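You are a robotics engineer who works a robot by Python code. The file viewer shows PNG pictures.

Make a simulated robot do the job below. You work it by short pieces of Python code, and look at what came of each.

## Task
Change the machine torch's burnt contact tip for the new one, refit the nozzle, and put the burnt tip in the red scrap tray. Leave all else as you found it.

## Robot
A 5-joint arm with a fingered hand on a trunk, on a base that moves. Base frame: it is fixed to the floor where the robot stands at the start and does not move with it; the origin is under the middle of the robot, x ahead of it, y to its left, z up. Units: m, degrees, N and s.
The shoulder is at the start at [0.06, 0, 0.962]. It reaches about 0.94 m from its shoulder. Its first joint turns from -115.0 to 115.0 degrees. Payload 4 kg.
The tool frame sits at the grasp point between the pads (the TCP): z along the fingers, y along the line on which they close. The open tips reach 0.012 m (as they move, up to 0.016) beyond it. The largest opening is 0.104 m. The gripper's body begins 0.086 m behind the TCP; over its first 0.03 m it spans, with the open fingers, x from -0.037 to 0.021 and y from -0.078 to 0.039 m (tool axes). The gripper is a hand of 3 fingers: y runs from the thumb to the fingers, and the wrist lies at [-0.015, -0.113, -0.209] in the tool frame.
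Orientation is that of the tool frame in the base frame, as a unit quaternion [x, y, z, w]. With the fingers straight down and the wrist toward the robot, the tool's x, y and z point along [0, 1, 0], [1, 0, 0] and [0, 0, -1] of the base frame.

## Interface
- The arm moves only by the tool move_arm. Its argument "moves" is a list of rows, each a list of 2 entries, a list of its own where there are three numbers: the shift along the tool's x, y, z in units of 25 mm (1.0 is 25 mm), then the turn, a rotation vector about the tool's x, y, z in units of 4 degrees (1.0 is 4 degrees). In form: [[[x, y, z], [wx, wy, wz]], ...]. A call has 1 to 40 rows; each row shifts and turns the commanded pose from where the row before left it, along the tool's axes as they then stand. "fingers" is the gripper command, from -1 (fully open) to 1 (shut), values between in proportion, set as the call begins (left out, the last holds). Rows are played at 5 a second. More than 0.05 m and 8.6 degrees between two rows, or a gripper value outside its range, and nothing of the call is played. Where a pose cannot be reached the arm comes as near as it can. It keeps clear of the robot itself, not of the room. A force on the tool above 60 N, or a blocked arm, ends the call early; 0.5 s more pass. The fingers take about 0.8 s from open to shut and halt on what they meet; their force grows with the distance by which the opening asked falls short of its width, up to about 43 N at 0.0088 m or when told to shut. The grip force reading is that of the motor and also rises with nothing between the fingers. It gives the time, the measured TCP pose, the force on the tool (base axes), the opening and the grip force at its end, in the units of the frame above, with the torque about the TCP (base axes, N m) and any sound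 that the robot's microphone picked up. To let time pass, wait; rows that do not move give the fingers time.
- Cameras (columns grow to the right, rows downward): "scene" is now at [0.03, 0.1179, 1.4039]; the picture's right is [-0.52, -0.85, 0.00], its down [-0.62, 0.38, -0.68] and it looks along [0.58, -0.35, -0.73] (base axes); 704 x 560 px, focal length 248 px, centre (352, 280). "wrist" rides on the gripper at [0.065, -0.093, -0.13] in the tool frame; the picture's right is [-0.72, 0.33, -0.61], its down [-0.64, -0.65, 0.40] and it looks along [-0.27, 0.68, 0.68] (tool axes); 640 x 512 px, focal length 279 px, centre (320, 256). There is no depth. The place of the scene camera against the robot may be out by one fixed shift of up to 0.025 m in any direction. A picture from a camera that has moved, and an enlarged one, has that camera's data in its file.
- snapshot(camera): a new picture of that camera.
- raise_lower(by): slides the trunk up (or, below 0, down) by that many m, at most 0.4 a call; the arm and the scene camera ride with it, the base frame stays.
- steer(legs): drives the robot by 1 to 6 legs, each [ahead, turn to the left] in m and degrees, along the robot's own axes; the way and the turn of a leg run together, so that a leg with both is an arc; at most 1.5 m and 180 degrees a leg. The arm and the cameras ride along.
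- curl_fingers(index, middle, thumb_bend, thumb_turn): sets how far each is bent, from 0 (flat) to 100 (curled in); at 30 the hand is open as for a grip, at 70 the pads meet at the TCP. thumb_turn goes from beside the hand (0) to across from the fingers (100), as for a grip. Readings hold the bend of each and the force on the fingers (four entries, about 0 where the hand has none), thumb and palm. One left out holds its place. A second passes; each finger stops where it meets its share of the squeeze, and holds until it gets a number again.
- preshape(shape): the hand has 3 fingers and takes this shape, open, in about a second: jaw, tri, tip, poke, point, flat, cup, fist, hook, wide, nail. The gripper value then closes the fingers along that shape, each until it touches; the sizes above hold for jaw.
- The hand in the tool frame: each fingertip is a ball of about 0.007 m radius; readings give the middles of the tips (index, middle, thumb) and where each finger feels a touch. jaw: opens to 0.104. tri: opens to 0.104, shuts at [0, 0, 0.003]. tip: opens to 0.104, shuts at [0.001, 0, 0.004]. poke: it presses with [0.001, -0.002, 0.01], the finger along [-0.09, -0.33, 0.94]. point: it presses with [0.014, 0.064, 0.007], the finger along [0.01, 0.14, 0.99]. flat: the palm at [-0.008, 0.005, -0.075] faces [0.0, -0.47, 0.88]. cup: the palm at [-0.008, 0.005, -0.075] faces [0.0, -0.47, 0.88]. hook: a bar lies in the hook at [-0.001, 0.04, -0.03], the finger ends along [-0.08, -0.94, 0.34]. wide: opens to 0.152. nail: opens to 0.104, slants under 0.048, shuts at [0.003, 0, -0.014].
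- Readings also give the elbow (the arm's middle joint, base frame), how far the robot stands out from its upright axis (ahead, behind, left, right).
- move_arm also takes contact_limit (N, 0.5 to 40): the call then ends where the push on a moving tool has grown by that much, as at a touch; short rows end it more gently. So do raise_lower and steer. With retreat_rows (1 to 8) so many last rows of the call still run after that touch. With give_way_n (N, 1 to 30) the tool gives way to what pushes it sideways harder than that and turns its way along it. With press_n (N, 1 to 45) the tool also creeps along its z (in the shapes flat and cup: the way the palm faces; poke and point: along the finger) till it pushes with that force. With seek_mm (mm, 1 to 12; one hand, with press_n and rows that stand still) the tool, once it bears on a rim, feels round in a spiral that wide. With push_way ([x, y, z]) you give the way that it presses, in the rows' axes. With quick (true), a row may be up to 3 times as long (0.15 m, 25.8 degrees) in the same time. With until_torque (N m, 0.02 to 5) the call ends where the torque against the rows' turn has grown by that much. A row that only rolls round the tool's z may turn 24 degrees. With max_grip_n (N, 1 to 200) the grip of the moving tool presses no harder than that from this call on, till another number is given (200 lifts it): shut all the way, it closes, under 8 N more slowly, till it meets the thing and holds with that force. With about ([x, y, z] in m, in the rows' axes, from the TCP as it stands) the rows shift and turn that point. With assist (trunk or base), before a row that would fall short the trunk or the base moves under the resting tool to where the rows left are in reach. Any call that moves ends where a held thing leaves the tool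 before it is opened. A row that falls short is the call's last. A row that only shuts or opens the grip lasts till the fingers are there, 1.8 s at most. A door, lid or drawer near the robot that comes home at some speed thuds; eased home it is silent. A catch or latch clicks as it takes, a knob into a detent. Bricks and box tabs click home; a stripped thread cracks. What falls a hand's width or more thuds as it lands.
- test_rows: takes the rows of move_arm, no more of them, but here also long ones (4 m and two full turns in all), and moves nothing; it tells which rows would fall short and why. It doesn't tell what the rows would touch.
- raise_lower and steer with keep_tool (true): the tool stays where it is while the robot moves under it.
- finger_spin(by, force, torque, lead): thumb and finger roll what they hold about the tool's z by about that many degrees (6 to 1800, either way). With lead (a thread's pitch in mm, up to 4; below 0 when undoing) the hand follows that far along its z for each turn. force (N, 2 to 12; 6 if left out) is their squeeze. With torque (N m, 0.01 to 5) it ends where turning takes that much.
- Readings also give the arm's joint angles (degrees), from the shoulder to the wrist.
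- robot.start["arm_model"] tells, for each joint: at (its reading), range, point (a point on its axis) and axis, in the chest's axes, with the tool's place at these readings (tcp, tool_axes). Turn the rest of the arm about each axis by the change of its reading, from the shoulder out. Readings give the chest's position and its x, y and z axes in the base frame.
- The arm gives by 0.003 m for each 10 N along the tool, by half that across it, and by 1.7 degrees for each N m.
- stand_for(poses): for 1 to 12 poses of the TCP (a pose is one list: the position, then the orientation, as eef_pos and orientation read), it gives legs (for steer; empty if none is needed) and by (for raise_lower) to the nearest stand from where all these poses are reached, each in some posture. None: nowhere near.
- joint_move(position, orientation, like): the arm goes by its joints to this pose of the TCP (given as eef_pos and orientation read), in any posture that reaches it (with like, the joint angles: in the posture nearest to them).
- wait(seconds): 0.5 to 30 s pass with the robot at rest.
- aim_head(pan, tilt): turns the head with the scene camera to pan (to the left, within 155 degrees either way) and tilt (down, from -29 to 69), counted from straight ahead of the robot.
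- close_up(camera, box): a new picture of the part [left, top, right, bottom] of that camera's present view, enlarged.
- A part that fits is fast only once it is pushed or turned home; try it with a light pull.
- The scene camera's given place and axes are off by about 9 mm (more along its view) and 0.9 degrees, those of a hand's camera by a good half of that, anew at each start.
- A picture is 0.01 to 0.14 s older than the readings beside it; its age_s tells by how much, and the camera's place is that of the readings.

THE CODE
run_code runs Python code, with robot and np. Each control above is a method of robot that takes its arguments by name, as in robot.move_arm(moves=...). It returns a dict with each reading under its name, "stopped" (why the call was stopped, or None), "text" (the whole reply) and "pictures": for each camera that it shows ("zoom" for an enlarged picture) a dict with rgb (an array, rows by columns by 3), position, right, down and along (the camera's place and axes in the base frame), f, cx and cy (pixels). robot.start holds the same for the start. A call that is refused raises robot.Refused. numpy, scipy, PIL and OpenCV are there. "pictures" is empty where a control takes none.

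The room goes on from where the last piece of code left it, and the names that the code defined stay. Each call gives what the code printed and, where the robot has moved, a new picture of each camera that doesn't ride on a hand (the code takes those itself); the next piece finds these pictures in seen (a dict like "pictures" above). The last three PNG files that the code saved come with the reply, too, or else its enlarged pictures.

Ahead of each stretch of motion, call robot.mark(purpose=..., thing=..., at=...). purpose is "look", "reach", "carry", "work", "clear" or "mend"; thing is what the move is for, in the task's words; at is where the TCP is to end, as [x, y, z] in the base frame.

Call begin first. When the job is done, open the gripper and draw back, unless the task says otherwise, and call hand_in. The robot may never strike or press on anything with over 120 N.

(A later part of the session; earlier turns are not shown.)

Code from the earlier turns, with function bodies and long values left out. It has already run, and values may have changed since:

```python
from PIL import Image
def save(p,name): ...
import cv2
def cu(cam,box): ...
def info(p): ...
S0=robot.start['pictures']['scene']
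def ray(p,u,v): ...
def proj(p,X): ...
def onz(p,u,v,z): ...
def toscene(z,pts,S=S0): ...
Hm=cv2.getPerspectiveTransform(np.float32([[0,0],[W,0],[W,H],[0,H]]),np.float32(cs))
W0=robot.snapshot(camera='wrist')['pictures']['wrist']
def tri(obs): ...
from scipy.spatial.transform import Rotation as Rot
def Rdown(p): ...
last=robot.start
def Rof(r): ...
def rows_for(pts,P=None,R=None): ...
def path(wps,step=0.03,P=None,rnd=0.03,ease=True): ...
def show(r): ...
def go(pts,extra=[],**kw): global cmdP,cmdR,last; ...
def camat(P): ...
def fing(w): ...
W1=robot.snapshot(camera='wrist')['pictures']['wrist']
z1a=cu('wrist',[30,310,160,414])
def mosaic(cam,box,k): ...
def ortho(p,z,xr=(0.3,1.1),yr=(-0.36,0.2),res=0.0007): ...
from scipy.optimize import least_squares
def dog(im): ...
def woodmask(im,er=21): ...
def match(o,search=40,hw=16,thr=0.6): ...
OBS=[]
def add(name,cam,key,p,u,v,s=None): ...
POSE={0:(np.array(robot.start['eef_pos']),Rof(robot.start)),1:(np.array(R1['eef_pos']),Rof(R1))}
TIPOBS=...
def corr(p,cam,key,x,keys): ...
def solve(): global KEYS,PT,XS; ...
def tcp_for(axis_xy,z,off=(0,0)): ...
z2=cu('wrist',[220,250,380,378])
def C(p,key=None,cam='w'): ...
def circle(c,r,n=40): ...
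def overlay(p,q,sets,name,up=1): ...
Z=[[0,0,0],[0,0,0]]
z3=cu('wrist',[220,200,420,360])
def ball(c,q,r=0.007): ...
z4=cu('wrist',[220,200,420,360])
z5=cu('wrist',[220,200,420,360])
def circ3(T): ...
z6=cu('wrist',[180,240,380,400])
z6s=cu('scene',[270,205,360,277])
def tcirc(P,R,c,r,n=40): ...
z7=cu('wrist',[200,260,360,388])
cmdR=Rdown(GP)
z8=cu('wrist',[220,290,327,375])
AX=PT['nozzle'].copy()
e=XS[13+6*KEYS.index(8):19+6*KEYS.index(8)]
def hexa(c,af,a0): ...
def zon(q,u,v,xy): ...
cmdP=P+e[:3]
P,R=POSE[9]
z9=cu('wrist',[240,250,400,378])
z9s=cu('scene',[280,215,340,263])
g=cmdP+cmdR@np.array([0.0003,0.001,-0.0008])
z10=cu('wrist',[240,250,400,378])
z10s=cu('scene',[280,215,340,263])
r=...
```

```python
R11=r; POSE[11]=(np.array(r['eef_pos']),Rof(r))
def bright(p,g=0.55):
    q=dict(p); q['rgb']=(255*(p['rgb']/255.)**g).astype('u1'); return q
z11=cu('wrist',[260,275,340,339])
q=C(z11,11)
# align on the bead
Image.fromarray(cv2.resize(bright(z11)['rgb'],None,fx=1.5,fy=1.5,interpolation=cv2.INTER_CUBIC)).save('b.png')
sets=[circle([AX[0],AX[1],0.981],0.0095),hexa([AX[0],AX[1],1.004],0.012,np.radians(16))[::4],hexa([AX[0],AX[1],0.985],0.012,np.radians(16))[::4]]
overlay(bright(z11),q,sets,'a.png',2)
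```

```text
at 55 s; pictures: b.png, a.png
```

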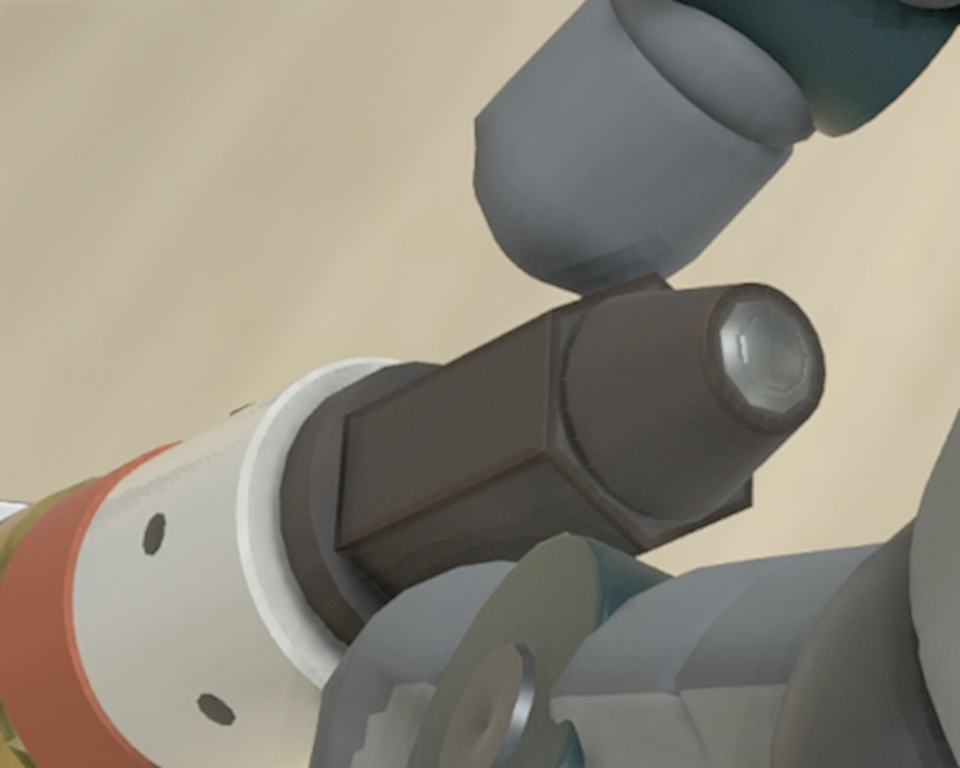

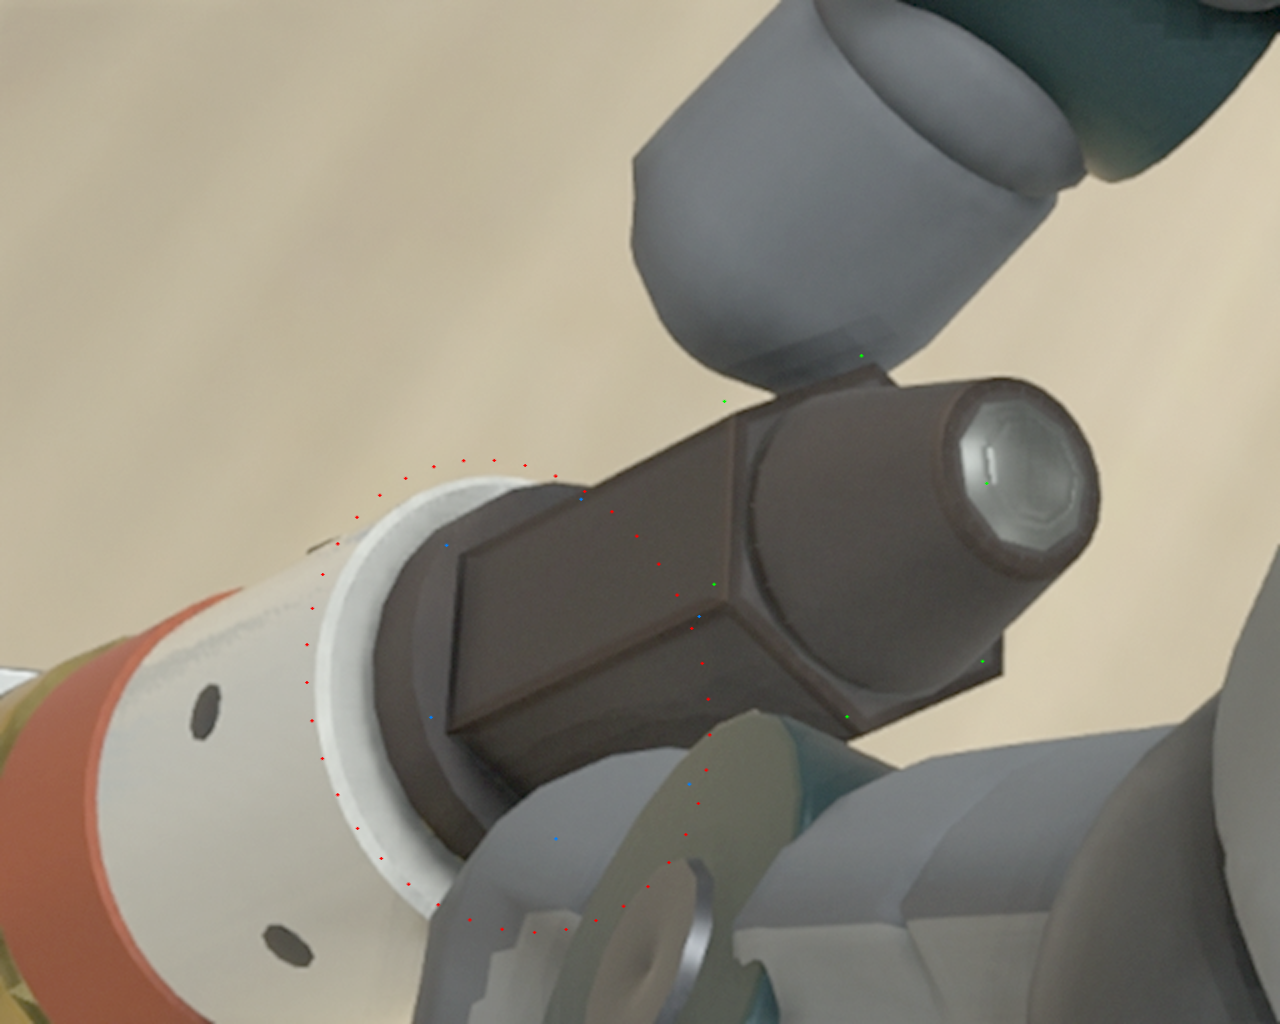

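```python
for key,p,uv in [(8,z8,(366,191)),(9,z9,(342.5,211.5)),(10,z10,(338,215)),(11,z11,(510,236)),(2,z2,(279.5,291))]: add('bead','w',key,p,*uv,s=0.0012)
add('bead','s',0,z6s,301,275); add('bead','w',1,z1a,226,229)
TOUCH=[('bead',9,1,0.0015,0.0004),('bead',10,1,0.0013,0.0004)]
def solve():
    global XS,PT,KEYS
    cnt={}
    for o in OBS: cnt.setdefault(o[0],set()).add((o[1],o[2]))
    obs=[o for o in OBS if len(cnt[o[0]])>1]
    names=sorted({o[0] for o in obs}); KEYS=keys=sorted(POSE); n0=13+6*len(keys)
    x0=np.zeros(n0+3*len(names)); x0[:13]=XS[:13]
    for i,n in enumerate(names): x0[n0+3*i:n0+3*i+3]=PT[n] if n in PT else tri([(o[3],o[4],o[5]) for o in obs if o[0]==n])[0]
    groups={}
    for o in obs: groups.setdefault((o[1],o[2],tuple(o[3]['position'])),[]).append(o)
    G=[(g[0][1],g[0][2],g[0][3],np.array([names.index(o[0]) for o in g]),np.array([[(o[4]-o[3]['cx'])/o[3]['f'],(o[5]-o[3]['cy'])/o[3]['f']] for o in g]),np.array([o[6] for o in g])) for g in groups.values()]
    bi=[i for i,n in enumerate(names) if n[0]=='b' and n[1].isdigit()]
    def f(x):
        X=x[n0:].reshape(-1,3); res=[x[0:3]/0.015,x[3:6]/0.01,x[6:9]/0.003,x[9:12]/0.006]
        for i in range(len(keys)): res+= [x[13+6*i:16+6*i]/0.0007,x[16+6*i:19+6*i]/0.0015]
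        for cam,key,p,idx,uv,s in G:
            q=corr(p,cam,key,x,keys); D=X[idx]-q['position']; zz=D@q['along']
            res+=[((D@q['right'])/zz-uv[:,0])/s,((D@q['down'])/zz-uv[:,1])/s]
        res.append((X[bi,2]-x[12])/0.0002)
        for cam,key,p,u,v,t,s in TIPOBS:
            P,R=POSE[key]; q=corr(p,cam,None if cam=='s' else key,x,[])
            if cam=='s': P=P+x[13+6*keys.index(key):16+6*keys.index(key)]
            res.append((proj(q,P+R@t)-[u,v])/p['f']/s/1.5)
        for n,key,ax,val,s in TOUCH:
            P,R=POSE[key]; P=P+x[13+6*keys.index(key):16+6*keys.index(key)]
            res.append([((R.T@(X[names.index(n)]-P))[ax]-val)/s])
        return np.concatenate(res)
    s=least_squares(f,x0,loss='soft_l1',f_scale=1.5,x_scale=0.001); XS=s.x
    Cv=np.linalg.inv(s.jac.T@s.jac); sd=np.sqrt(np.diag(Cv))
    print('rms',np.sqrt(np.mean(s.fun**2)),'scene',XS[:3],np.degrees(XS[3:6]),'wrist',XS[6:9],sd[6:9],np.degrees(XS[9:12]),'bench',XS[12],sd[12])
    print('tipres',s.fun[-2*len(TIPOBS)-len(TOUCH):])
    PT={n:XS[n0+3*i:n0+3*i+3] for i,n in enumerate(names)}
    for i,n in enumerate(names):
        if i not in bi: print(n,PT[n],sd[n0+3*i:n0+3*i+3])
solve()
def truepose(k): return POSE[k][0]+XS[13+6*KEYS.index(k):16+6*KEYS.index(k)]
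for k in (8,9,10,11): print(k,truepose(k),POSE[k][1].T@(PT['bead']-truepose(k)))
AM=robot.start['arm_model']; CH=np.array([0.0,0.0004,0.9621])
def fk(q5):
    p=np.array(AM['tcp']); R=np.array(AM['tool_axes']).T
    for j,a in reversed(list(zip((0,1,3,5,6),q5))):
        T=Rot.from_rotvec(np.radians(a-AM['at'][j])*np.array(AM['axis'][j])).as_matrix(); o=np.array(AM['point'][j])
        p=o+T@(p-o); R=T@R
    return p+CH,R
print(fk([6.6,-11.3,122.4,31.9,0.1]),fk([5.4,48.6,54,40.3,0.1])[0])
PIN=np.array([0.0003,0.0012,0.0038])
def twist_pose(c,th,q0=(6.6,-11.3,122.4,31.9,0)):
    d=np.array([np.cos(np.radians(th)),np.sin(np.radians(th)),0])
    def f(q):
        p,R=fk(q); return np.r_[(p+R@PIN-c)*10,R[:,1]-d]
    s=least_squares(f,np.array(q0,float)); R=Rot.from_matrix(fk(s.x)[1]).as_matrix()
    return c-R@PIN,R,s.x
for th in (-37,-22,-14,-6.8,5,16,23):
    p,R,qq=twist_pose(np.array([0.487,-0.035,0.996]),th); print(th,qq.round(1),'lean',np.degrees(np.arccos(-R[2,2])).round(1))
overlay(bright(z11),C(z11,11),[ball(truepose(11)+POSE[11][1]@np.array(t),C(z11,11)) for t in R11['fingertips']],'a.png',1)
```

```text
rms 0.3677349573261292 scene [-0.0096 -0.0016 -0.0161] [ 0.5106 -0.0751  0.5896] wrist [-0.0052  0.0054  0.0017] [0.0006 0.0006 0.0008] [ 0.346   0.2595 -0.0558] bench 0.8191713282507074 0.0009565226719790813
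tipres [-0.3493  0.6751 -1.1967  1.5799  0.148  -0.2339 -0.6112 -1.6775  0.4276
 -0.7954]
bead [ 0.4882 -0.0357  1.0115] [0.0005 0.0006 0.0008]
bolt [ 0.4444 -0.0541  0.8296] [0.0006 0.0007 0.0012]
hole [ 0.6359 -0.0196  0.8305] [0.0008 0.0007 0.0012]
newtip [ 0.6942 -0.0335  0.8618] [0.001  0.0007 0.0012]
nozzle [ 0.4876 -0.0354  1.015 ] [0.0005 0.0006 0.0009]
peg1 [ 0.7524 -0.0473  0.8359] [0.0008 0.0008 0.001 ]
peg2 [ 0.8098 -0.061   0.8368] [0.0017 0.0009 0.0016]
peg3 [ 0.869 -0.075  0.836] [0.0023 0.001  0.002 ]
plate [ 0.5267 -0.0858  0.8256] [0.0007 0.0007 0.0014]
rackc [ 0.8935 -0.1062  0.8297] [0.0013 0.001  0.0012]
rackd [ 0.9026 -0.0578  0.8317] [0.0017 0.0011 0.0016]
racke [ 0.7385 -0.0191  0.8311] [0.0008 0.0008 0.001 ]
rackf [ 0.7274 -0.0668  0.831 ] [0.0008 0.0008 0.001 ]
8 [ 0.4871 -0.0379  1.0436] [0.0024 0.0008 0.0321]
9 [ 0.4864 -0.0365  0.9993] [ 0.001   0.0017 -0.0122]
10 [ 0.4873 -0.0343  0.9996] [-0.0013  0.001  -0.0119]
11 [ 0.488  -0.0331  1.0012] [-0.0026  0.0005 -0.0103]
(array([ 0.4868, -0.0338,  1.0002]), array([[ 0.1164,  0.9933,  0.    ],
       [ 0.9933, -0.1164,  0.001 ],
       [ 0.001 , -0.0001, -1.    ]])) [ 0.8054 -0.055   0.9086]
-37 [  9.3 -16.1 130.6  22.7  35.6] lean 23.3
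-22 [  8.2 -12.9 125.   29.6  17.4] lean 10.7
-14 [  7.5 -11.9 123.4  31.2   8.2] lean 4.9
-6.8 [  6.8 -11.4 122.6  31.8   0. ] lean 0.0
5 [  5.6 -11.5 122.7  31.1 -13.3] lean 8.1
16 [  4.4 -12.7 124.4  28.3 -25.9] lean 16.3
23 [  3.7 -14.  126.5  25.1 -34.2] lean 22.3
at 55 s; pictures: a.png
```

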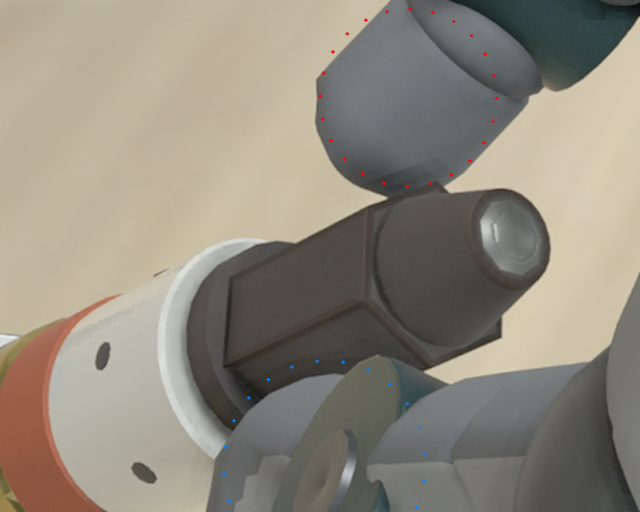

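```python
pics={0:W0,1:W1,2:z2,3:z3,4:z4,5:z5,6:z6,7:z7,8:z8,9:z9,10:z10,11:z11}
ms=[];As=[]
for k,p in pics.items():
    P,R=POSE[k]; ms.append(R.T@(p['position']-P)); As.append(R.T@np.column_stack([p['right'],p['down'],p['along']])); print(k,ms[-1])
MNT=np.median(ms,0); MA=Rot.from_matrix(np.array(As)).mean().as_matrix(); print(MNT,MA)
def toolpose(p):
    Rc=Rot.from_matrix(np.column_stack([p['right'],p['down'],p['along']])).as_matrix(); R=Rc@MA.T
    return p['position']-R@MNT,R
for k,p in pics.items():
    P,R=toolpose(p); POSE[k]=((P+POSE[k][0])/2,Rot.from_matrix(np.array([R,POSE[k][1]])).mean().as_matrix())
def corr(p,cam,key,x,keys):
    q=dict(p)
    if cam=='s':
        T=Rot.from_rotvec(x[3:6]).as_matrix(); q['position']=p['position']+x[0:3]
        for a in('right','down','along'): q[a]=T@p[a]
        return q
    P,R=POSE[key] if key is not None else toolpose(p)
    if key in keys:
        e=x[13+6*keys.index(key):19+6*keys.index(key)]; P=P+e[:3]; R=Rot.from_rotvec(e[3:]).as_matrix()@R
    q['position']=P+R@(MNT+x[6:9]); A=R@Rot.from_rotvec(x[9:12]).as_matrix()@MA
    q['right'],q['down'],q['along']=A.T
    return q
def CT(p):  # camera in the tool frame
    q=dict(p); q['position']=MNT+XS[6:9]; q['right'],q['down'],q['along']=(Rot.from_rotvec(XS[9:12]).as_matrix()@MA).T; return q
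solve()
for k in (8,9,10,11): print(k,truepose(k),POSE[k][1].T@(PT['bead']-truepose(k)))
AX=(PT['bead']+PT['nozzle'])/2
overlay(bright(z11),C(z11,11),[circle([AX[0],AX[1],0.9795],0.0095),hexa([AX[0],AX[1],1.0025],0.012,np.radians(16))[::4],hexa([AX[0],AX[1],0.9835],0.012,np.radians(16))[::4]]+[ball(truepose(11)+POSE[11][1]@np.array(t),C(z11,11)) for t in R11['fingertips']],'a.png',2)
```

```text
0 [ 0.0658 -0.0941 -0.1313]
1 [ 0.0649 -0.0934 -0.1316]
2 [ 0.0648 -0.0952 -0.1308]
3 [ 0.065  -0.0963 -0.1299]
4 [ 0.0652 -0.094  -0.1323]
5 [ 0.0652 -0.0945 -0.1284]
6 [ 0.0654 -0.0944 -0.1303]
7 [ 0.0652 -0.0935 -0.1303]
8 [ 0.0666 -0.0948 -0.1314]
9 [ 0.0668 -0.0941 -0.1293]
10 [ 0.0647 -0.0948 -0.1306]
11 [ 0.0632 -0.0946 -0.1293]
[ 0.0652 -0.0945 -0.1305] [[-0.7192 -0.6408 -0.2684]
 [ 0.3256 -0.6522  0.6846]
 [-0.6138  0.4049  0.6777]]
rms 0.33017238746769606 scene [-0.0089 -0.0018 -0.0157] [ 0.5131 -0.0901  0.5414] wrist [-0.0056  0.0054  0.0007] [0.0006 0.0005 0.0007] [ 0.3324  0.2516 -0.0098] bench 0.8205171732769746 0.0008958546437488814
tipres [-0.0394  0.1163 -0.8996  0.9677  0.1549 -0.4195 -0.2277 -0.3901  0.1263
 -0.4141]
bead [ 0.488  -0.036   1.0126] [0.0004 0.0006 0.0007]
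bolt [ 0.4444 -0.0544  0.8309] [0.0006 0.0006 0.0011]
hole [ 0.6357 -0.0201  0.8318] [0.0008 0.0006 0.0012]
newtip [ 0.6939 -0.034   0.8631] [0.001  0.0007 0.0012]
nozzle [ 0.4875 -0.0357  1.0161] [0.0005 0.0006 0.0008]
peg1 [ 0.752  -0.0478  0.8372] [0.0008 0.0007 0.001 ]
peg2 [ 0.8093 -0.0616  0.8382] [0.0017 0.0009 0.0016]
peg3 [ 0.8684 -0.0756  0.8373] [0.0023 0.001  0.0019]
plate [ 0.5266 -0.0861  0.827 ] [0.0007 0.0007 0.0014]
rackc [ 0.8929 -0.1068  0.831 ] [0.0013 0.0009 0.0011]
rackd [ 0.902  -0.0585  0.8331] [0.0017 0.001  0.0016]
racke [ 0.7382 -0.0197  0.8324] [0.0008 0.0007 0.001 ]
rackf [ 0.727  -0.0673  0.8324] [0.0007 0.0007 0.001 ]
8 [ 0.4871 -0.0364  1.0443] [0.0006 0.0008 0.0316]
9 [ 0.4867 -0.0345  0.9988] [-0.0013  0.0016 -0.0139]
10 [ 0.4871 -0.0347  0.9994] [-0.0011  0.0011 -0.0132]
11 [ 0.4872 -0.0345  1.0004] [-0.0014  0.001  -0.0122]
at 55 s; pictures: a.png
```

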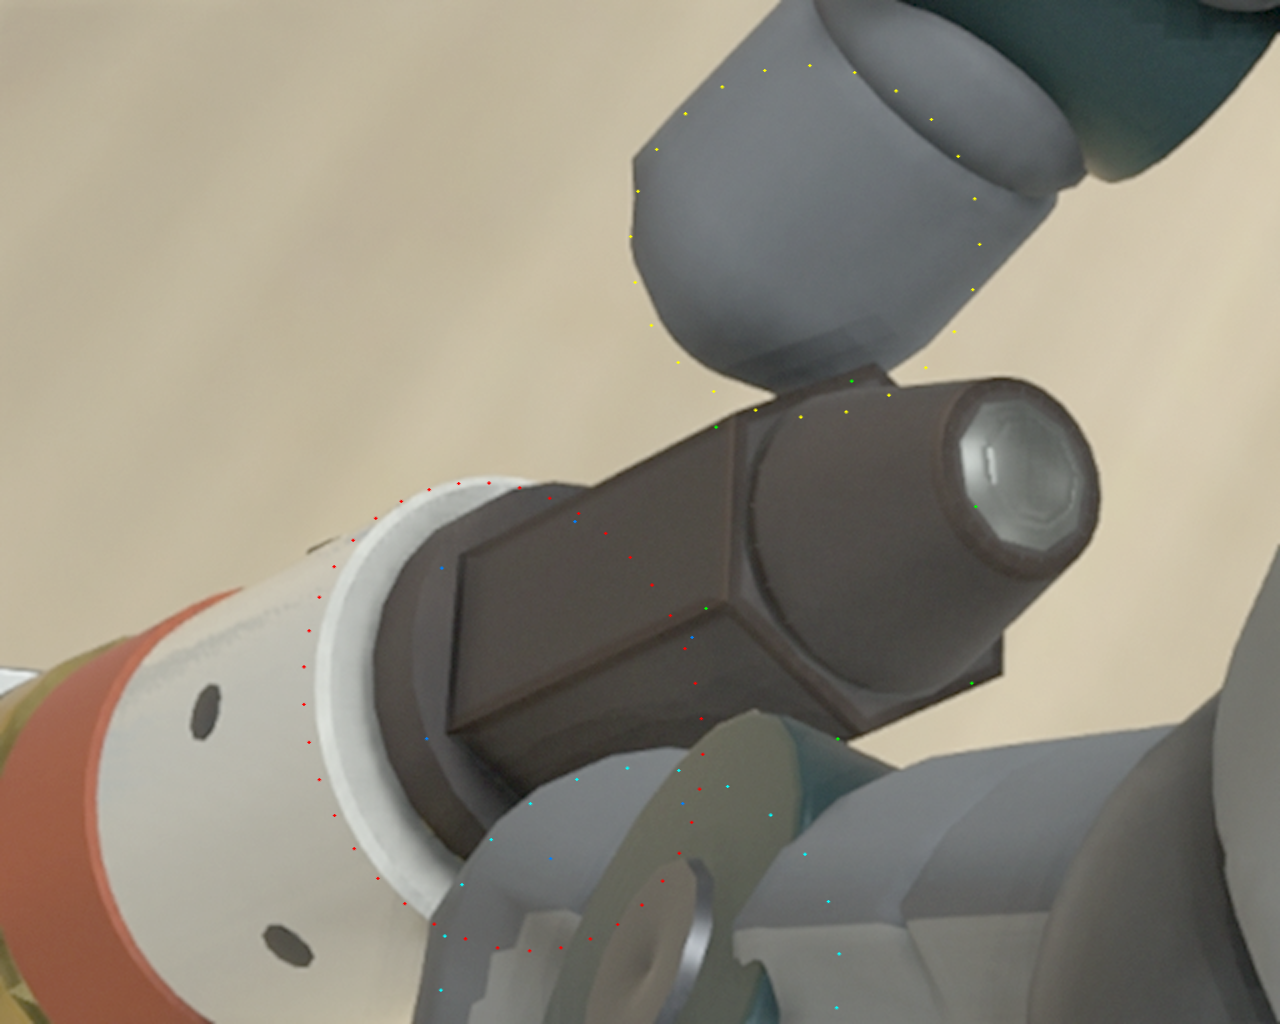

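```python
def rows_poses(poses):
    P,R=cmdP.copy(),cmdR.copy(); rows=[]
    for q,Rn in poses:
        rows.append([list(map(float,R.T@(q-P)/0.025)),list(map(float,np.degrees(Rot.from_matrix(R.T@Rn).as_rotvec())/4))]); P,R=np.array(q),Rn
    return rows,P,R
KEEP=('clock','eef_pos','wrist_force','mean','ft_torque','opening','grip_force','finger forces','fingertips','touch','joint angles','heard','stopped','fingers rolled','strokes','bend')
def brief(r):
    skip=('orientation','shape','elbow','joints allow','trunk travel','robot x','stands out','chest','head pan')
    print(' | '.join(l for l in r['text'].split('\n') if not l.startswith(skip)))
def gop(poses,extra=[],**kw):
    global cmdP,cmdR,last
    rows,P,R=rows_poses(poses)
    r=robot.move_arm(moves=rows+extra,**kw); last=r
    if r['stopped']: cmdP=np.array(r['eef_pos'],float); cmdR=Rof(r)
    else: cmdP,cmdR=P,R
    brief(r); Rr=Rof(r)
    print('  pinch at',np.array(r['eef_pos'])+Rr@PIN,'yaw',np.degrees(np.arctan2(Rr[1,1],Rr[0,1])).round(1))
    return r
cmdP=truepose(11).copy(); cmdR=Rof(R11)
PIN=np.array([0.0003,0.001,0.0038])
CC=np.array([AX[0],AX[1],0.996])
def tw(c,th): return twist_pose(np.array(c),th)[:2]
print(robot.test_rows(moves=rows_poses([tw(CC,t) for t in (-11,-16,-10,-4,2,8,14,20)])[0])['text'])
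robot.mark(purpose='work',thing='burnt contact tip',at=list(map(float,tw(CC,14)[0])))
r=gop([tw(CC,t) for t in (-11,-15,-15)],fingers=fing(0.022))
r=gop([],extra=[Z]*3,fingers=1.0,max_grip_n=18)
save(bright(cu('wrist',[250,265,357,350])),'a.png')
```

```text
every row is in reach
fingertips at the last pose, as now bent (base frame): [[0.501, -0.028, 0.994], [0.48, -0.027, 1.051], [0.473, -0.043, 0.998]]
clock: 56.2 | eef_pos: [0.4875, -0.0361, 0.9993] | wrist_force: [0.3, 0.3, -0.5] | ft_torque: [0.03, 0.0, 0.01] | opening: 0.0204 | grip_force: 0.1 | bend: [61.0, 93.0, 62.0, 100.0] | finger forces: [0.0, 0.1, 0.0, 0.0, 0.0, 0.0] | fingertips: [[-0.0001, 0.0182, 0.0044], [-0.009, -0.0044, -0.0467], [-0.0004, -0.0189, 0.003]] | joint angles: [7.6, -11.9, 0.0, 123.4, 0.0, 31.1, 9.1]
  pinch at [ 0.4886 -0.0357  0.9955] yaw -14.9
clock: 58.1 | eef_pos: [0.4877, -0.0354, 1.0002] | wrist_force: [4.3, 0.2, -0.4] | mean force: [2.21, -0.43, -0.05] | ft_torque: [0.02, -0.04, 0.0] | opening: 0.0048 | grip_force: 18.5 | bend: [66.0, 98.0, 66.0, 100.0] | finger forces: [19.0, 0.0, 0.1, 0.0, 15.2, 0.1] | fingertips: [[0.0012, 0.0099, 0.0056], [-0.0076, -0.0039, -0.0545], [0.0003, -0.0109, 0.0019]] | touch: [[0.0011, 0.0052, 0.0044], -, [-0.0005, -0.0064, 0.0021]] | joint angles: [7.6, -11.8, 0.0, 123.4, 0.0, 30.9, 9.0]
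  pinch at [ 0.4888 -0.035   0.9964] yaw -14.9
at 58 s; pictures: scene, a.png
```

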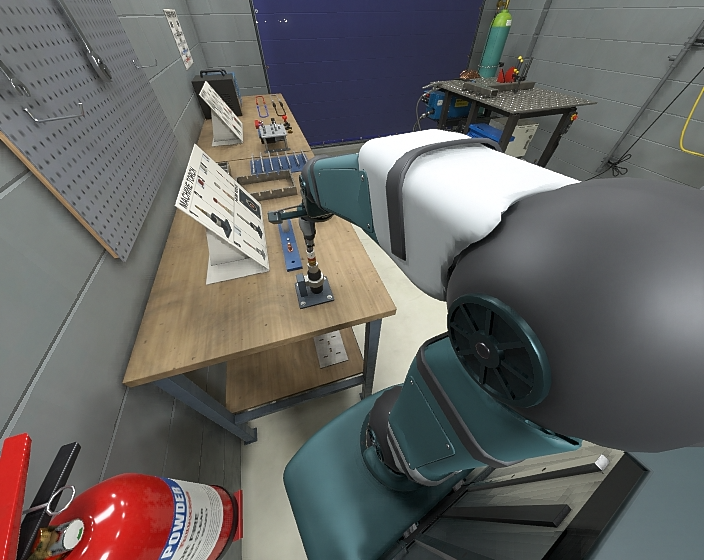

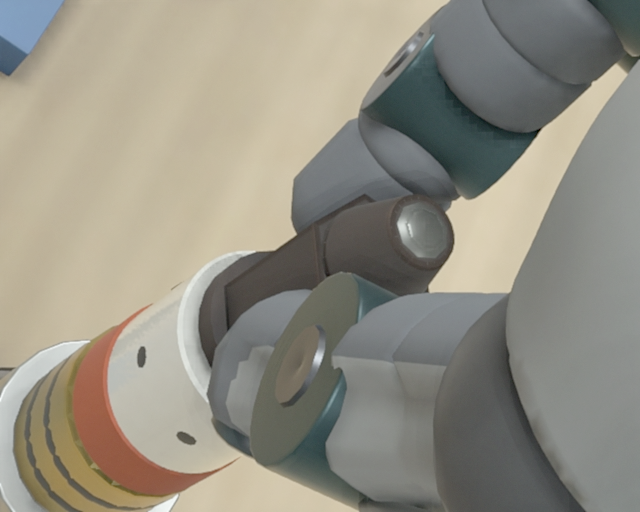

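```python
CC2=CC+[0.0004,0,0]
r=gop([tw(CC2,t) for t in np.arange(-13,-2.9,2)],extra=[Z]*2,until_torque=0.35)
print([k for k in r.keys()])
save(bright(cu('wrist',[250,265,357,350])),'a.png')
```

```text
clock: 59.9 | eef_pos: [0.4876, -0.0357, 1.0003] | wrist_force: [2.1, -4.5, 0.0] | mean force: [3.28, -2.72, 0.04] | ft_torque: [0.03, -0.06, -0.03] | opening: 0.0048 | grip_force: 17.9 | bend: [65.0, 100.0, 66.0, 100.0] | finger forces: [19.0, 0.0, 0.1, 0.0, 16.1, 0.0] | fingertips: [[0.0012, 0.0099, 0.0056], [-0.0087, -0.0018, -0.0592], [0.0022, -0.0104, 0.0014]] | touch: [[0.001, 0.006, 0.0046], -, [0.0015, -0.0059, 0.002]] | joint angles: [6.5, -11.1, 0.0, 122.1, 0.0, 31.9, -4.2]
  pinch at [ 0.4886 -0.0356  0.9965] yaw -3.1
['stopped', 'text', 'clock', 'eef_pos', 'orientation', 'wrist_force', 'mean force', 'ft_torque', 'opening', 'grip_force', 'shape', 'bend', 'finger forces', 'fingertips', 'touch', 'joint angles', 'elbow', "joints allow a turn about the tool's z of", 'trunk travel left (down, up)', 'robot x, y, heading', 'stands out', 'chest position', 'chest axes', 'head pan, tilt', 'pictures']
at 60 s; pictures: scene, a.png
```

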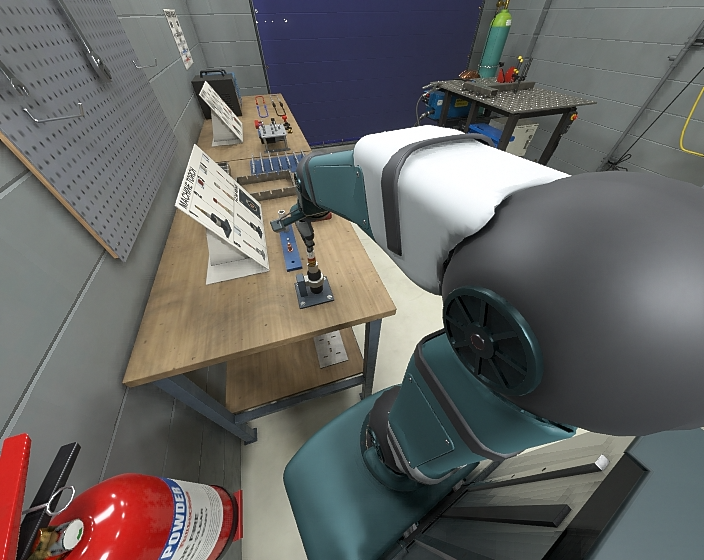

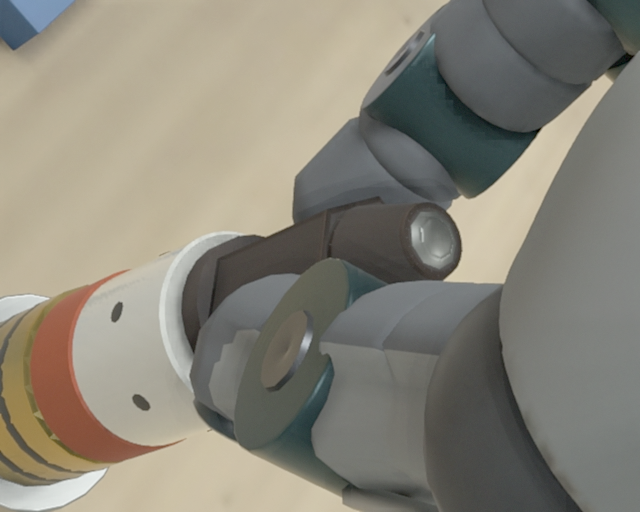

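```python
def hexang(p,bead,corner,zb=1.0126,dz=-0.0086):
    q=C(p,None); B=onz(q,*bead,zb); X=onz(q,*corner,zb+dz)
    d=X-B; return np.degrees(np.arctan2(d[1],d[0])).round(1),np.hypot(d[0],d[1]).round(4)
z12=cu('wrist',[250,265,357,350])
print(hexang(z11,(510,236),(363,300)),hexang(z8,(366,191),(275,230)))
print(hexang(z12,(433,239),(328,254)), hexang(z12,(433,239),(329,209)))
z12b=cu('wrist',[275,285,335,333]); Image.fromarray(cv2.resize(bright(z12b,0.45)['rgb'],None,fx=1.5,fy=1.5,interpolation=cv2.INTER_CUBIC)).save('a.png')
```

```text
(np.float64(137.2), np.float64(0.0075)) (np.float64(136.7), np.float64(0.0074))
(np.float64(116.8), np.float64(0.0058)) (np.float64(77.4), np.float64(0.007))
at 60 s; pictures: a.png
```

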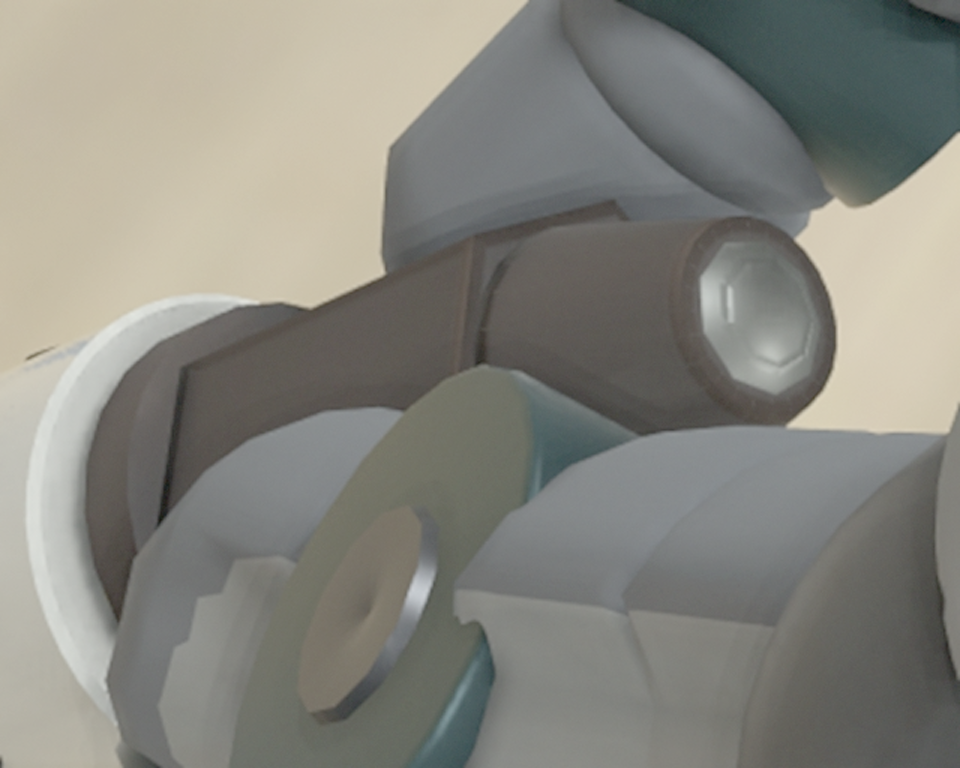

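```python
r=gop([tw(CC2,t) for t in np.arange(-1,9.1,2)],extra=[Z]*2,until_torque=0.35)
z13=cu('wrist',[265,275,345,339]); Image.fromarray(cv2.resize(bright(z13,0.45)['rgb'],None,fx=1.5,fy=1.5,interpolation=cv2.INTER_CUBIC)).save('a.png')
```

```text
clock: 61.6 | eef_pos: [0.4876, -0.0356, 1.0005] | wrist_force: [3.0, -3.1, 1.2] | mean force: [2.57, -2.87, 1.29] | ft_torque: [0.04, -0.04, -0.11] | opening: 0.0049 | grip_force: 18.2 | bend: [65.0, 100.0, 66.0, 100.0] | finger forces: [21.4, 0.0, 0.0, 0.0, 18.2, 0.0] | fingertips: [[0.0012, 0.0099, 0.0056], [-0.0087, -0.0018, -0.0592], [0.0031, -0.0108, 0.0024]] | touch: [[0.0018, 0.0069, 0.0058], -, [0.0005, -0.0057, 0.0026]] | joint angles: [5.3, -11.6, 0.0, 122.9, 0.0, 30.1, -17.7]
  pinch at [ 0.4887 -0.0359  0.9967] yaw 8.8
at 62 s; pictures: scene, a.png
```

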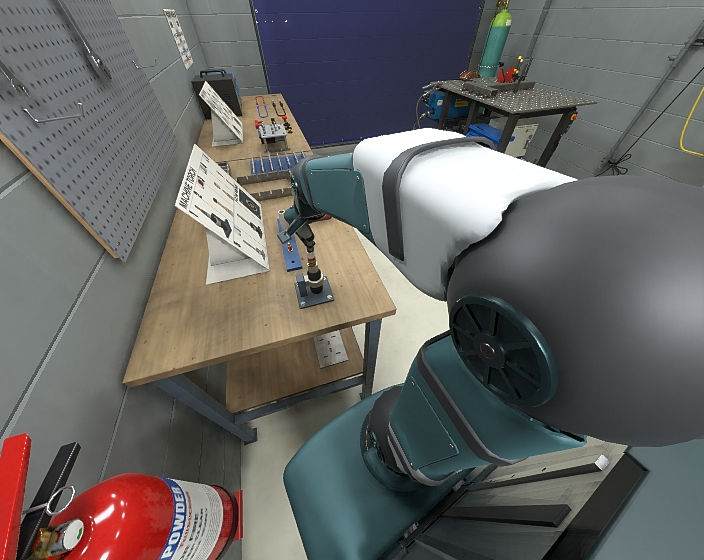

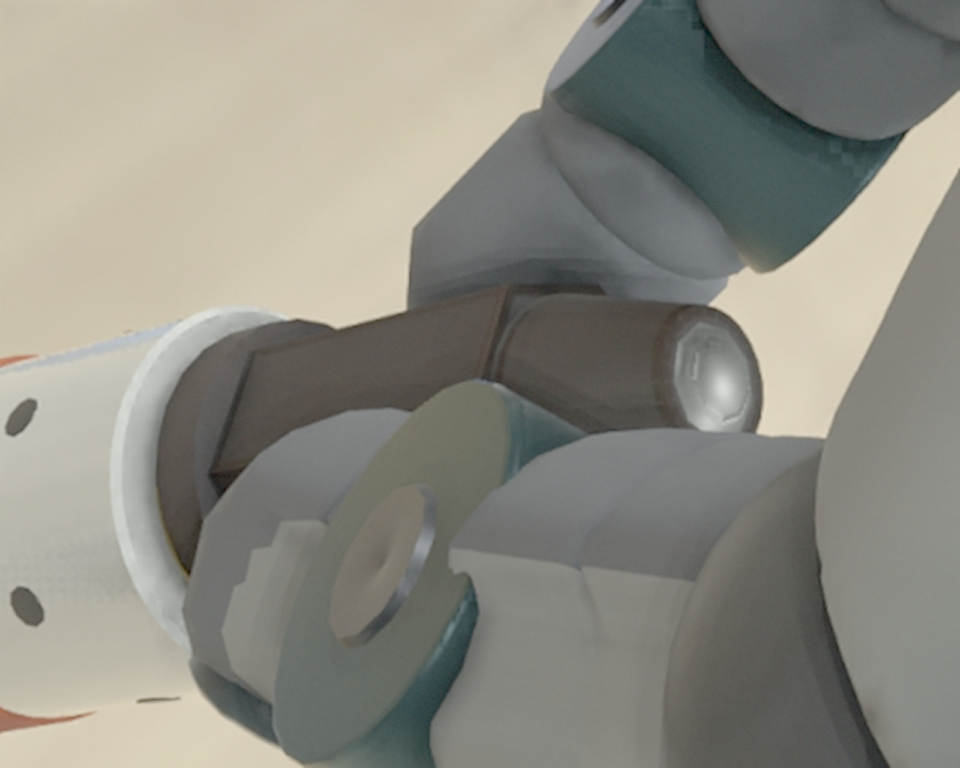

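```python
print(hexang(z13,(713/1.5,376/1.5),(505/1.5,286/1.5)),hexang(z13,(713/1.5,376/1.5),(600/1.5,286/1.5)))
print(hexang(z13,(713/1.5,376/1.5),(251/1.5,352/1.5),dz=-0.0276),hexang(z13,(713/1.5,376/1.5),(212/1.5,474/1.5),dz=-0.0276))
print(hexang(z11,(510,236),(231,277),dz=-0.0276),hexang(z11,(510,236),(224,366),dz=-0.0276),hexang(z11,(510,236),(369,207)))
```

```text
(np.float64(85.3), np.float64(0.0072)) (np.float64(26.1), np.float64(0.0063))
(np.float64(82.4), np.float64(0.007)) (np.float64(140.9), np.float64(0.0073))
(np.float64(78.0), np.float64(0.0071)) (np.float64(137.9), np.float64(0.0073)) (np.float64(79.3), np.float64(0.0071))
at 62 s; pictures: none, as the robot has not moved
```

```python
r=gop([tw(CC2,t) for t in np.arange(12,27.1,3)],extra=[Z]*2,until_torque=0.3)
z14=cu('wrist',[265,275,345,339]); Image.fromarray(cv2.resize(bright(z14,0.45)['rgb'],None,fx=1.5,fy=1.5,interpolation=cv2.INTER_CUBIC)).save('a.png')
```

```text
clock: 63.4 | eef_pos: [0.4865, -0.0324, 0.9997] | wrist_force: [2.3, 1.1, 0.4] | mean force: [2.0, 0.78, 0.2] | ft_torque: [0.13, -0.1, 0.0] | opening: 0.0044 | grip_force: 18.0 | bend: [67.0, 100.0, 66.0, 100.0] | finger forces: [19.2, 0.1, 0.0, 0.1, 16.8, 0.0] | fingertips: [[0.0019, 0.009, 0.0054], [-0.0087, -0.0018, -0.0592], [-0.0033, -0.0115, 0.0018]] | touch: [[0.0014, 0.0048, 0.0049], -, [-0.0014, -0.0068, 0.0026]] | joint angles: [3.0, -14.7, 0.0, 128.0, 0.0, 22.5, -39.0]
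  pinch at [ 0.488  -0.0332  0.9962] yaw 27.3
at 63 s; pictures: scene, a.png
```

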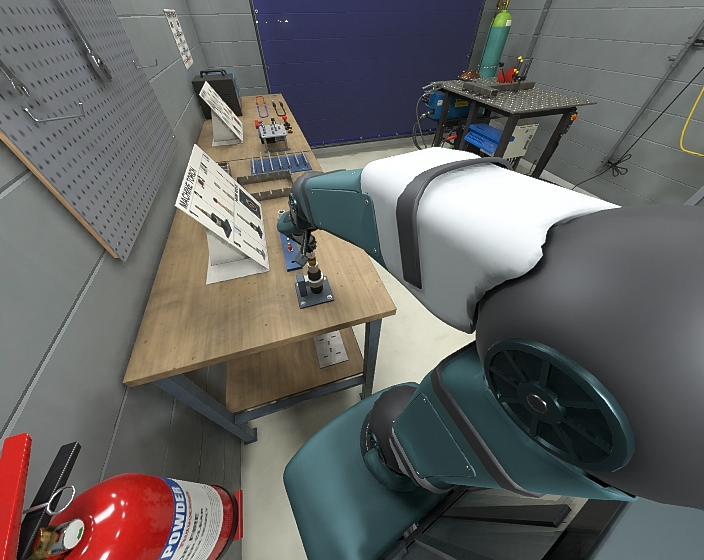

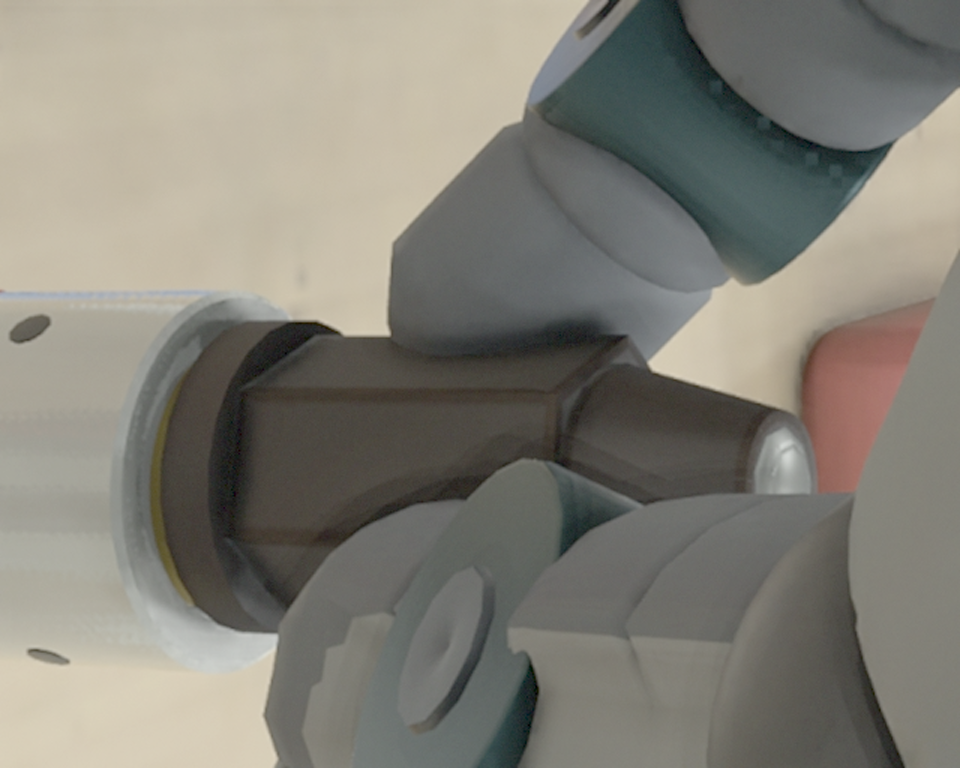

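```python
b=(782/1.5,470/1.5)
q=C(z14,None); print(onz(q,*b,1.0126), zon(q,*b,AX[:2]))
def hexang2(p,corner,z,c=None):
    q=C(p,None); o,d=ray(q,*corner); c=AX[:2] if c is None else c
    a=d[:2]@d[:2]; bb=2*(o[:2]-c)@d[:2]; cc=(o[:2]-c)@(o[:2]-c)-0.007**2
    D=bb*bb-4*a*cc
    t=(-bb-np.sqrt(max(D,0)))/2/a; X=o+t*d
    return np.degrees(np.arctan2(X[1]-c[1],X[0]-c[0])).round(1),X[2].round(4)
c=onz(q,*b,1.0126)[:2]
for uv in [(556,394),(243,390),(228,537),(625,337)]: print(hexang2(z14,(uv[0]/1.5,uv[1]/1.5),0,c))
print(fk([3.0,-14.7,128,22.5,-39])[0], cmdP, toolpose(z14)[0])
```

```text
[ 0.4887 -0.0355  1.0126] [ 0.4881 -0.0352  1.013 ]
(np.float64(127.2), np.float64(1.0036))
(np.float64(127.2), np.float64(0.985))
(np.float64(-170.2), np.float64(0.9842))
(np.float64(94.5), np.float64(1.0057))
[ 0.4869 -0.0325  0.9994] [ 0.4866 -0.0351  0.9995] [ 0.4877 -0.0329  0.9992]
at 63 s; pictures: none, as the robot has not moved
```

```python
o=tw(CC2,27)
r=gop([o,o]+[tw(CC,t) for t in (23,17,11,5,-1,-5,-6.8)],fingers=fing(0.021))
z15=cu('wrist',[260,275,340,339]); P15=np.array(r['eef_pos'])
save(bright(z15,0.45),'a.png')
print(toolpose(z15)[0])
```

```text
clock: 66.3 | eef_pos: [0.4864, -0.0349, 0.9994] | wrist_force: [-0.4, 0.4, 0.0] | ft_torque: [0.0, 0.05, 0.01] | opening: 0.0233 | grip_force: 0.0 | bend: [62.0, 93.0, 61.0, 100.0] | finger forces: [0.1, 0.0, 0.0, 0.0, 0.0, 0.1] | fingertips: [[0.0002, 0.0182, 0.0042], [-0.01, -0.0045, -0.0471], [0.0006, -0.0176, 0.0031]] | joint angles: [6.7, -11.2, 0.0, 122.4, 0.0, 32.0, -0.1]
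  pinch at [ 0.4874 -0.0347  0.9956] yaw -6.6
[ 0.4868 -0.0341  0.9985]
at 66 s; pictures: scene, a.png
```

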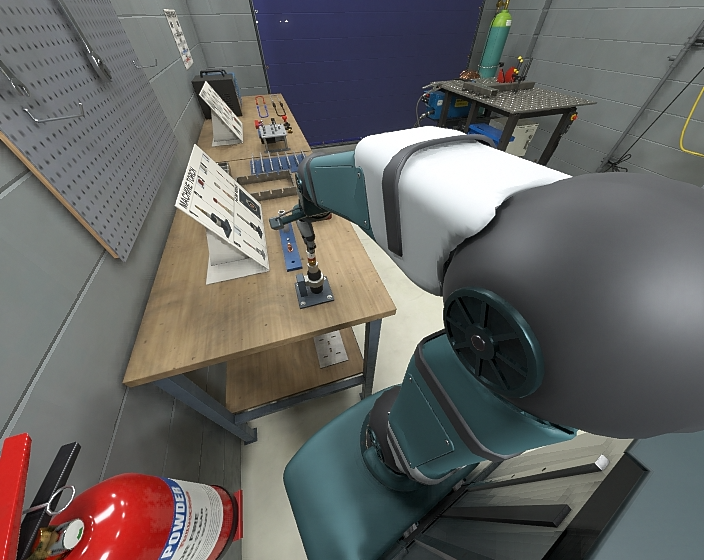

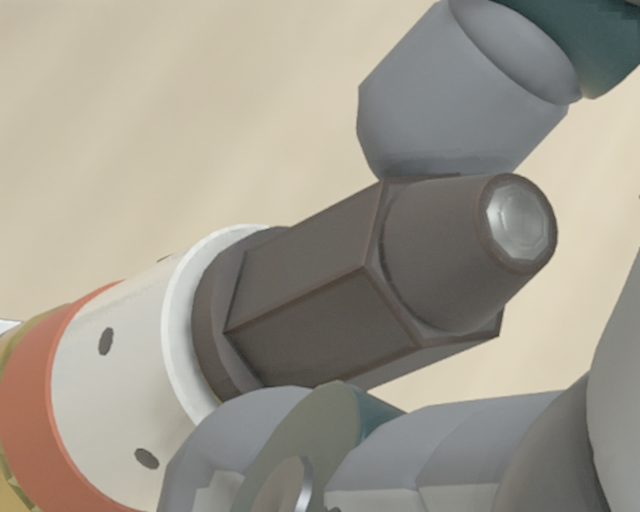

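```python
def tool_at(p,uv,zt):
    o,d=ray(CT(p),*uv); return o+d*(zt-o[2])/d[2]
print(hexang(z15,(517,222),(364,265)), tool_at(z15,(517,222),0.9993-1.0128))
cmdP=cmdP+np.array([0,0.001,0])*1.0
g=cmdP+cmdR@np.array([-0.001,0.0003,0])
r=gop([(g,cmdR)]); GT=g.copy()
r=robot.finger_spin(by=-180,force=5); brief(r)
z16=cu('wrist',[260,275,340,339]); save(bright(z16,0.45),'a.png')
```

```text
(np.float64(125.7), np.float64(0.0073)) [-0.0008  0.0015 -0.0135]
clock: 66.9 | eef_pos: [0.4864, -0.037, 0.9992] | wrist_force: [-0.1, 0.8, 0.2] | ft_torque: [-0.05, 0.01, -0.01] | opening: 0.0233 | grip_force: 0.1 | bend: [62.0, 93.0, 61.0, 100.0] | finger forces: [0.1, 0.1, 0.0, 0.0, 0.0, 0.0] | fingertips: [[0.0002, 0.0182, 0.0042], [-0.01, -0.0045, -0.0471], [0.0006, -0.0176, 0.0031]] | joint angles: [6.8, -11.2, 0.0, 122.3, 0.0, 32.1, -0.3]
  pinch at [ 0.4874 -0.0368  0.9954] yaw -6.6
clock: 83.6 | eef_pos: [0.4864, -0.0369, 0.9992] | wrist_force: [0.3, -0.5, -0.2] | mean force: [0.72, -0.17, 0.34] | ft_torque: [0.01, -0.01, -0.01] | opening: 0.0216 | grip_force: 0.1 | bend: [62.0, 94.0, 61.0, 100.0] | finger forces: [0.0, 0.0, 0.0, 0.0, 0.0, 0.0] | fingertips: [[0.0015, 0.0169, 0.0044], [-0.0081, -0.0026, -0.0488], [0.0003, -0.0168, 0.0021]] | joint angles: [6.8, -11.2, 0.0, 122.3, 0.0, 32.1, -0.3] | fingers rolled: -179.0 | strokes: 7
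at 84 s; pictures: scene, a.png
```

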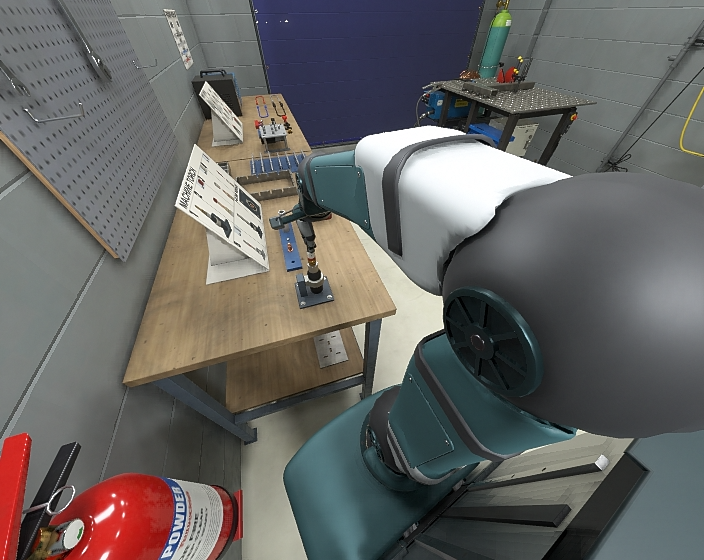

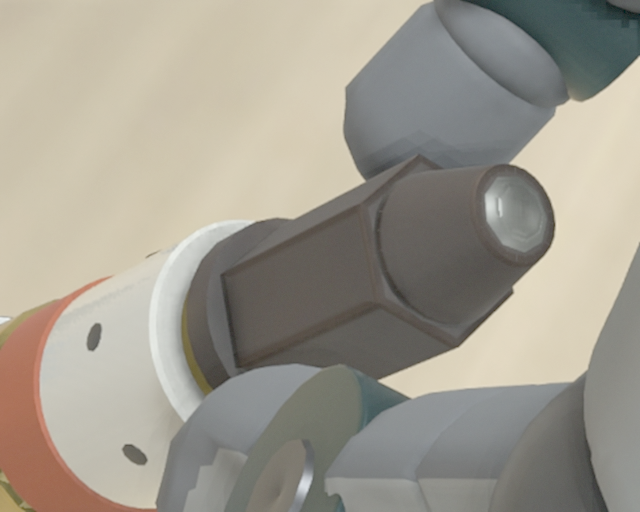

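```python
print(hexang(z16,(514,213),(378,304),zb=1.0138))
Wn=robot.snapshot(camera='wrist')['pictures']['wrist']; save(Wn,'a.png')
zz=cu('scene',[194,148,226,190]); 
# rectified panel 4 from the scene camera
W,H=1400,1000
s=zz['f']/S0['f']; A=np.array([[s,0,zz['cx']-s*S0['cx']],[0,s,zz['cy']-s*S0['cy']],[0,0,1]])
K=np.array([[0.5,0,1040],[0,0.5,90],[0,0,1]])
Image.fromarray(cv2.warpPerspective(zz['rgb'],A@Hm@K,(720,900),flags=cv2.WARP_INVERSE_MAP|cv2.INTER_CUBIC)).save('b.png')
```

```text
(np.float64(153.0), np.float64(0.0076))
at 84 s; pictures: a.png, b.png
```

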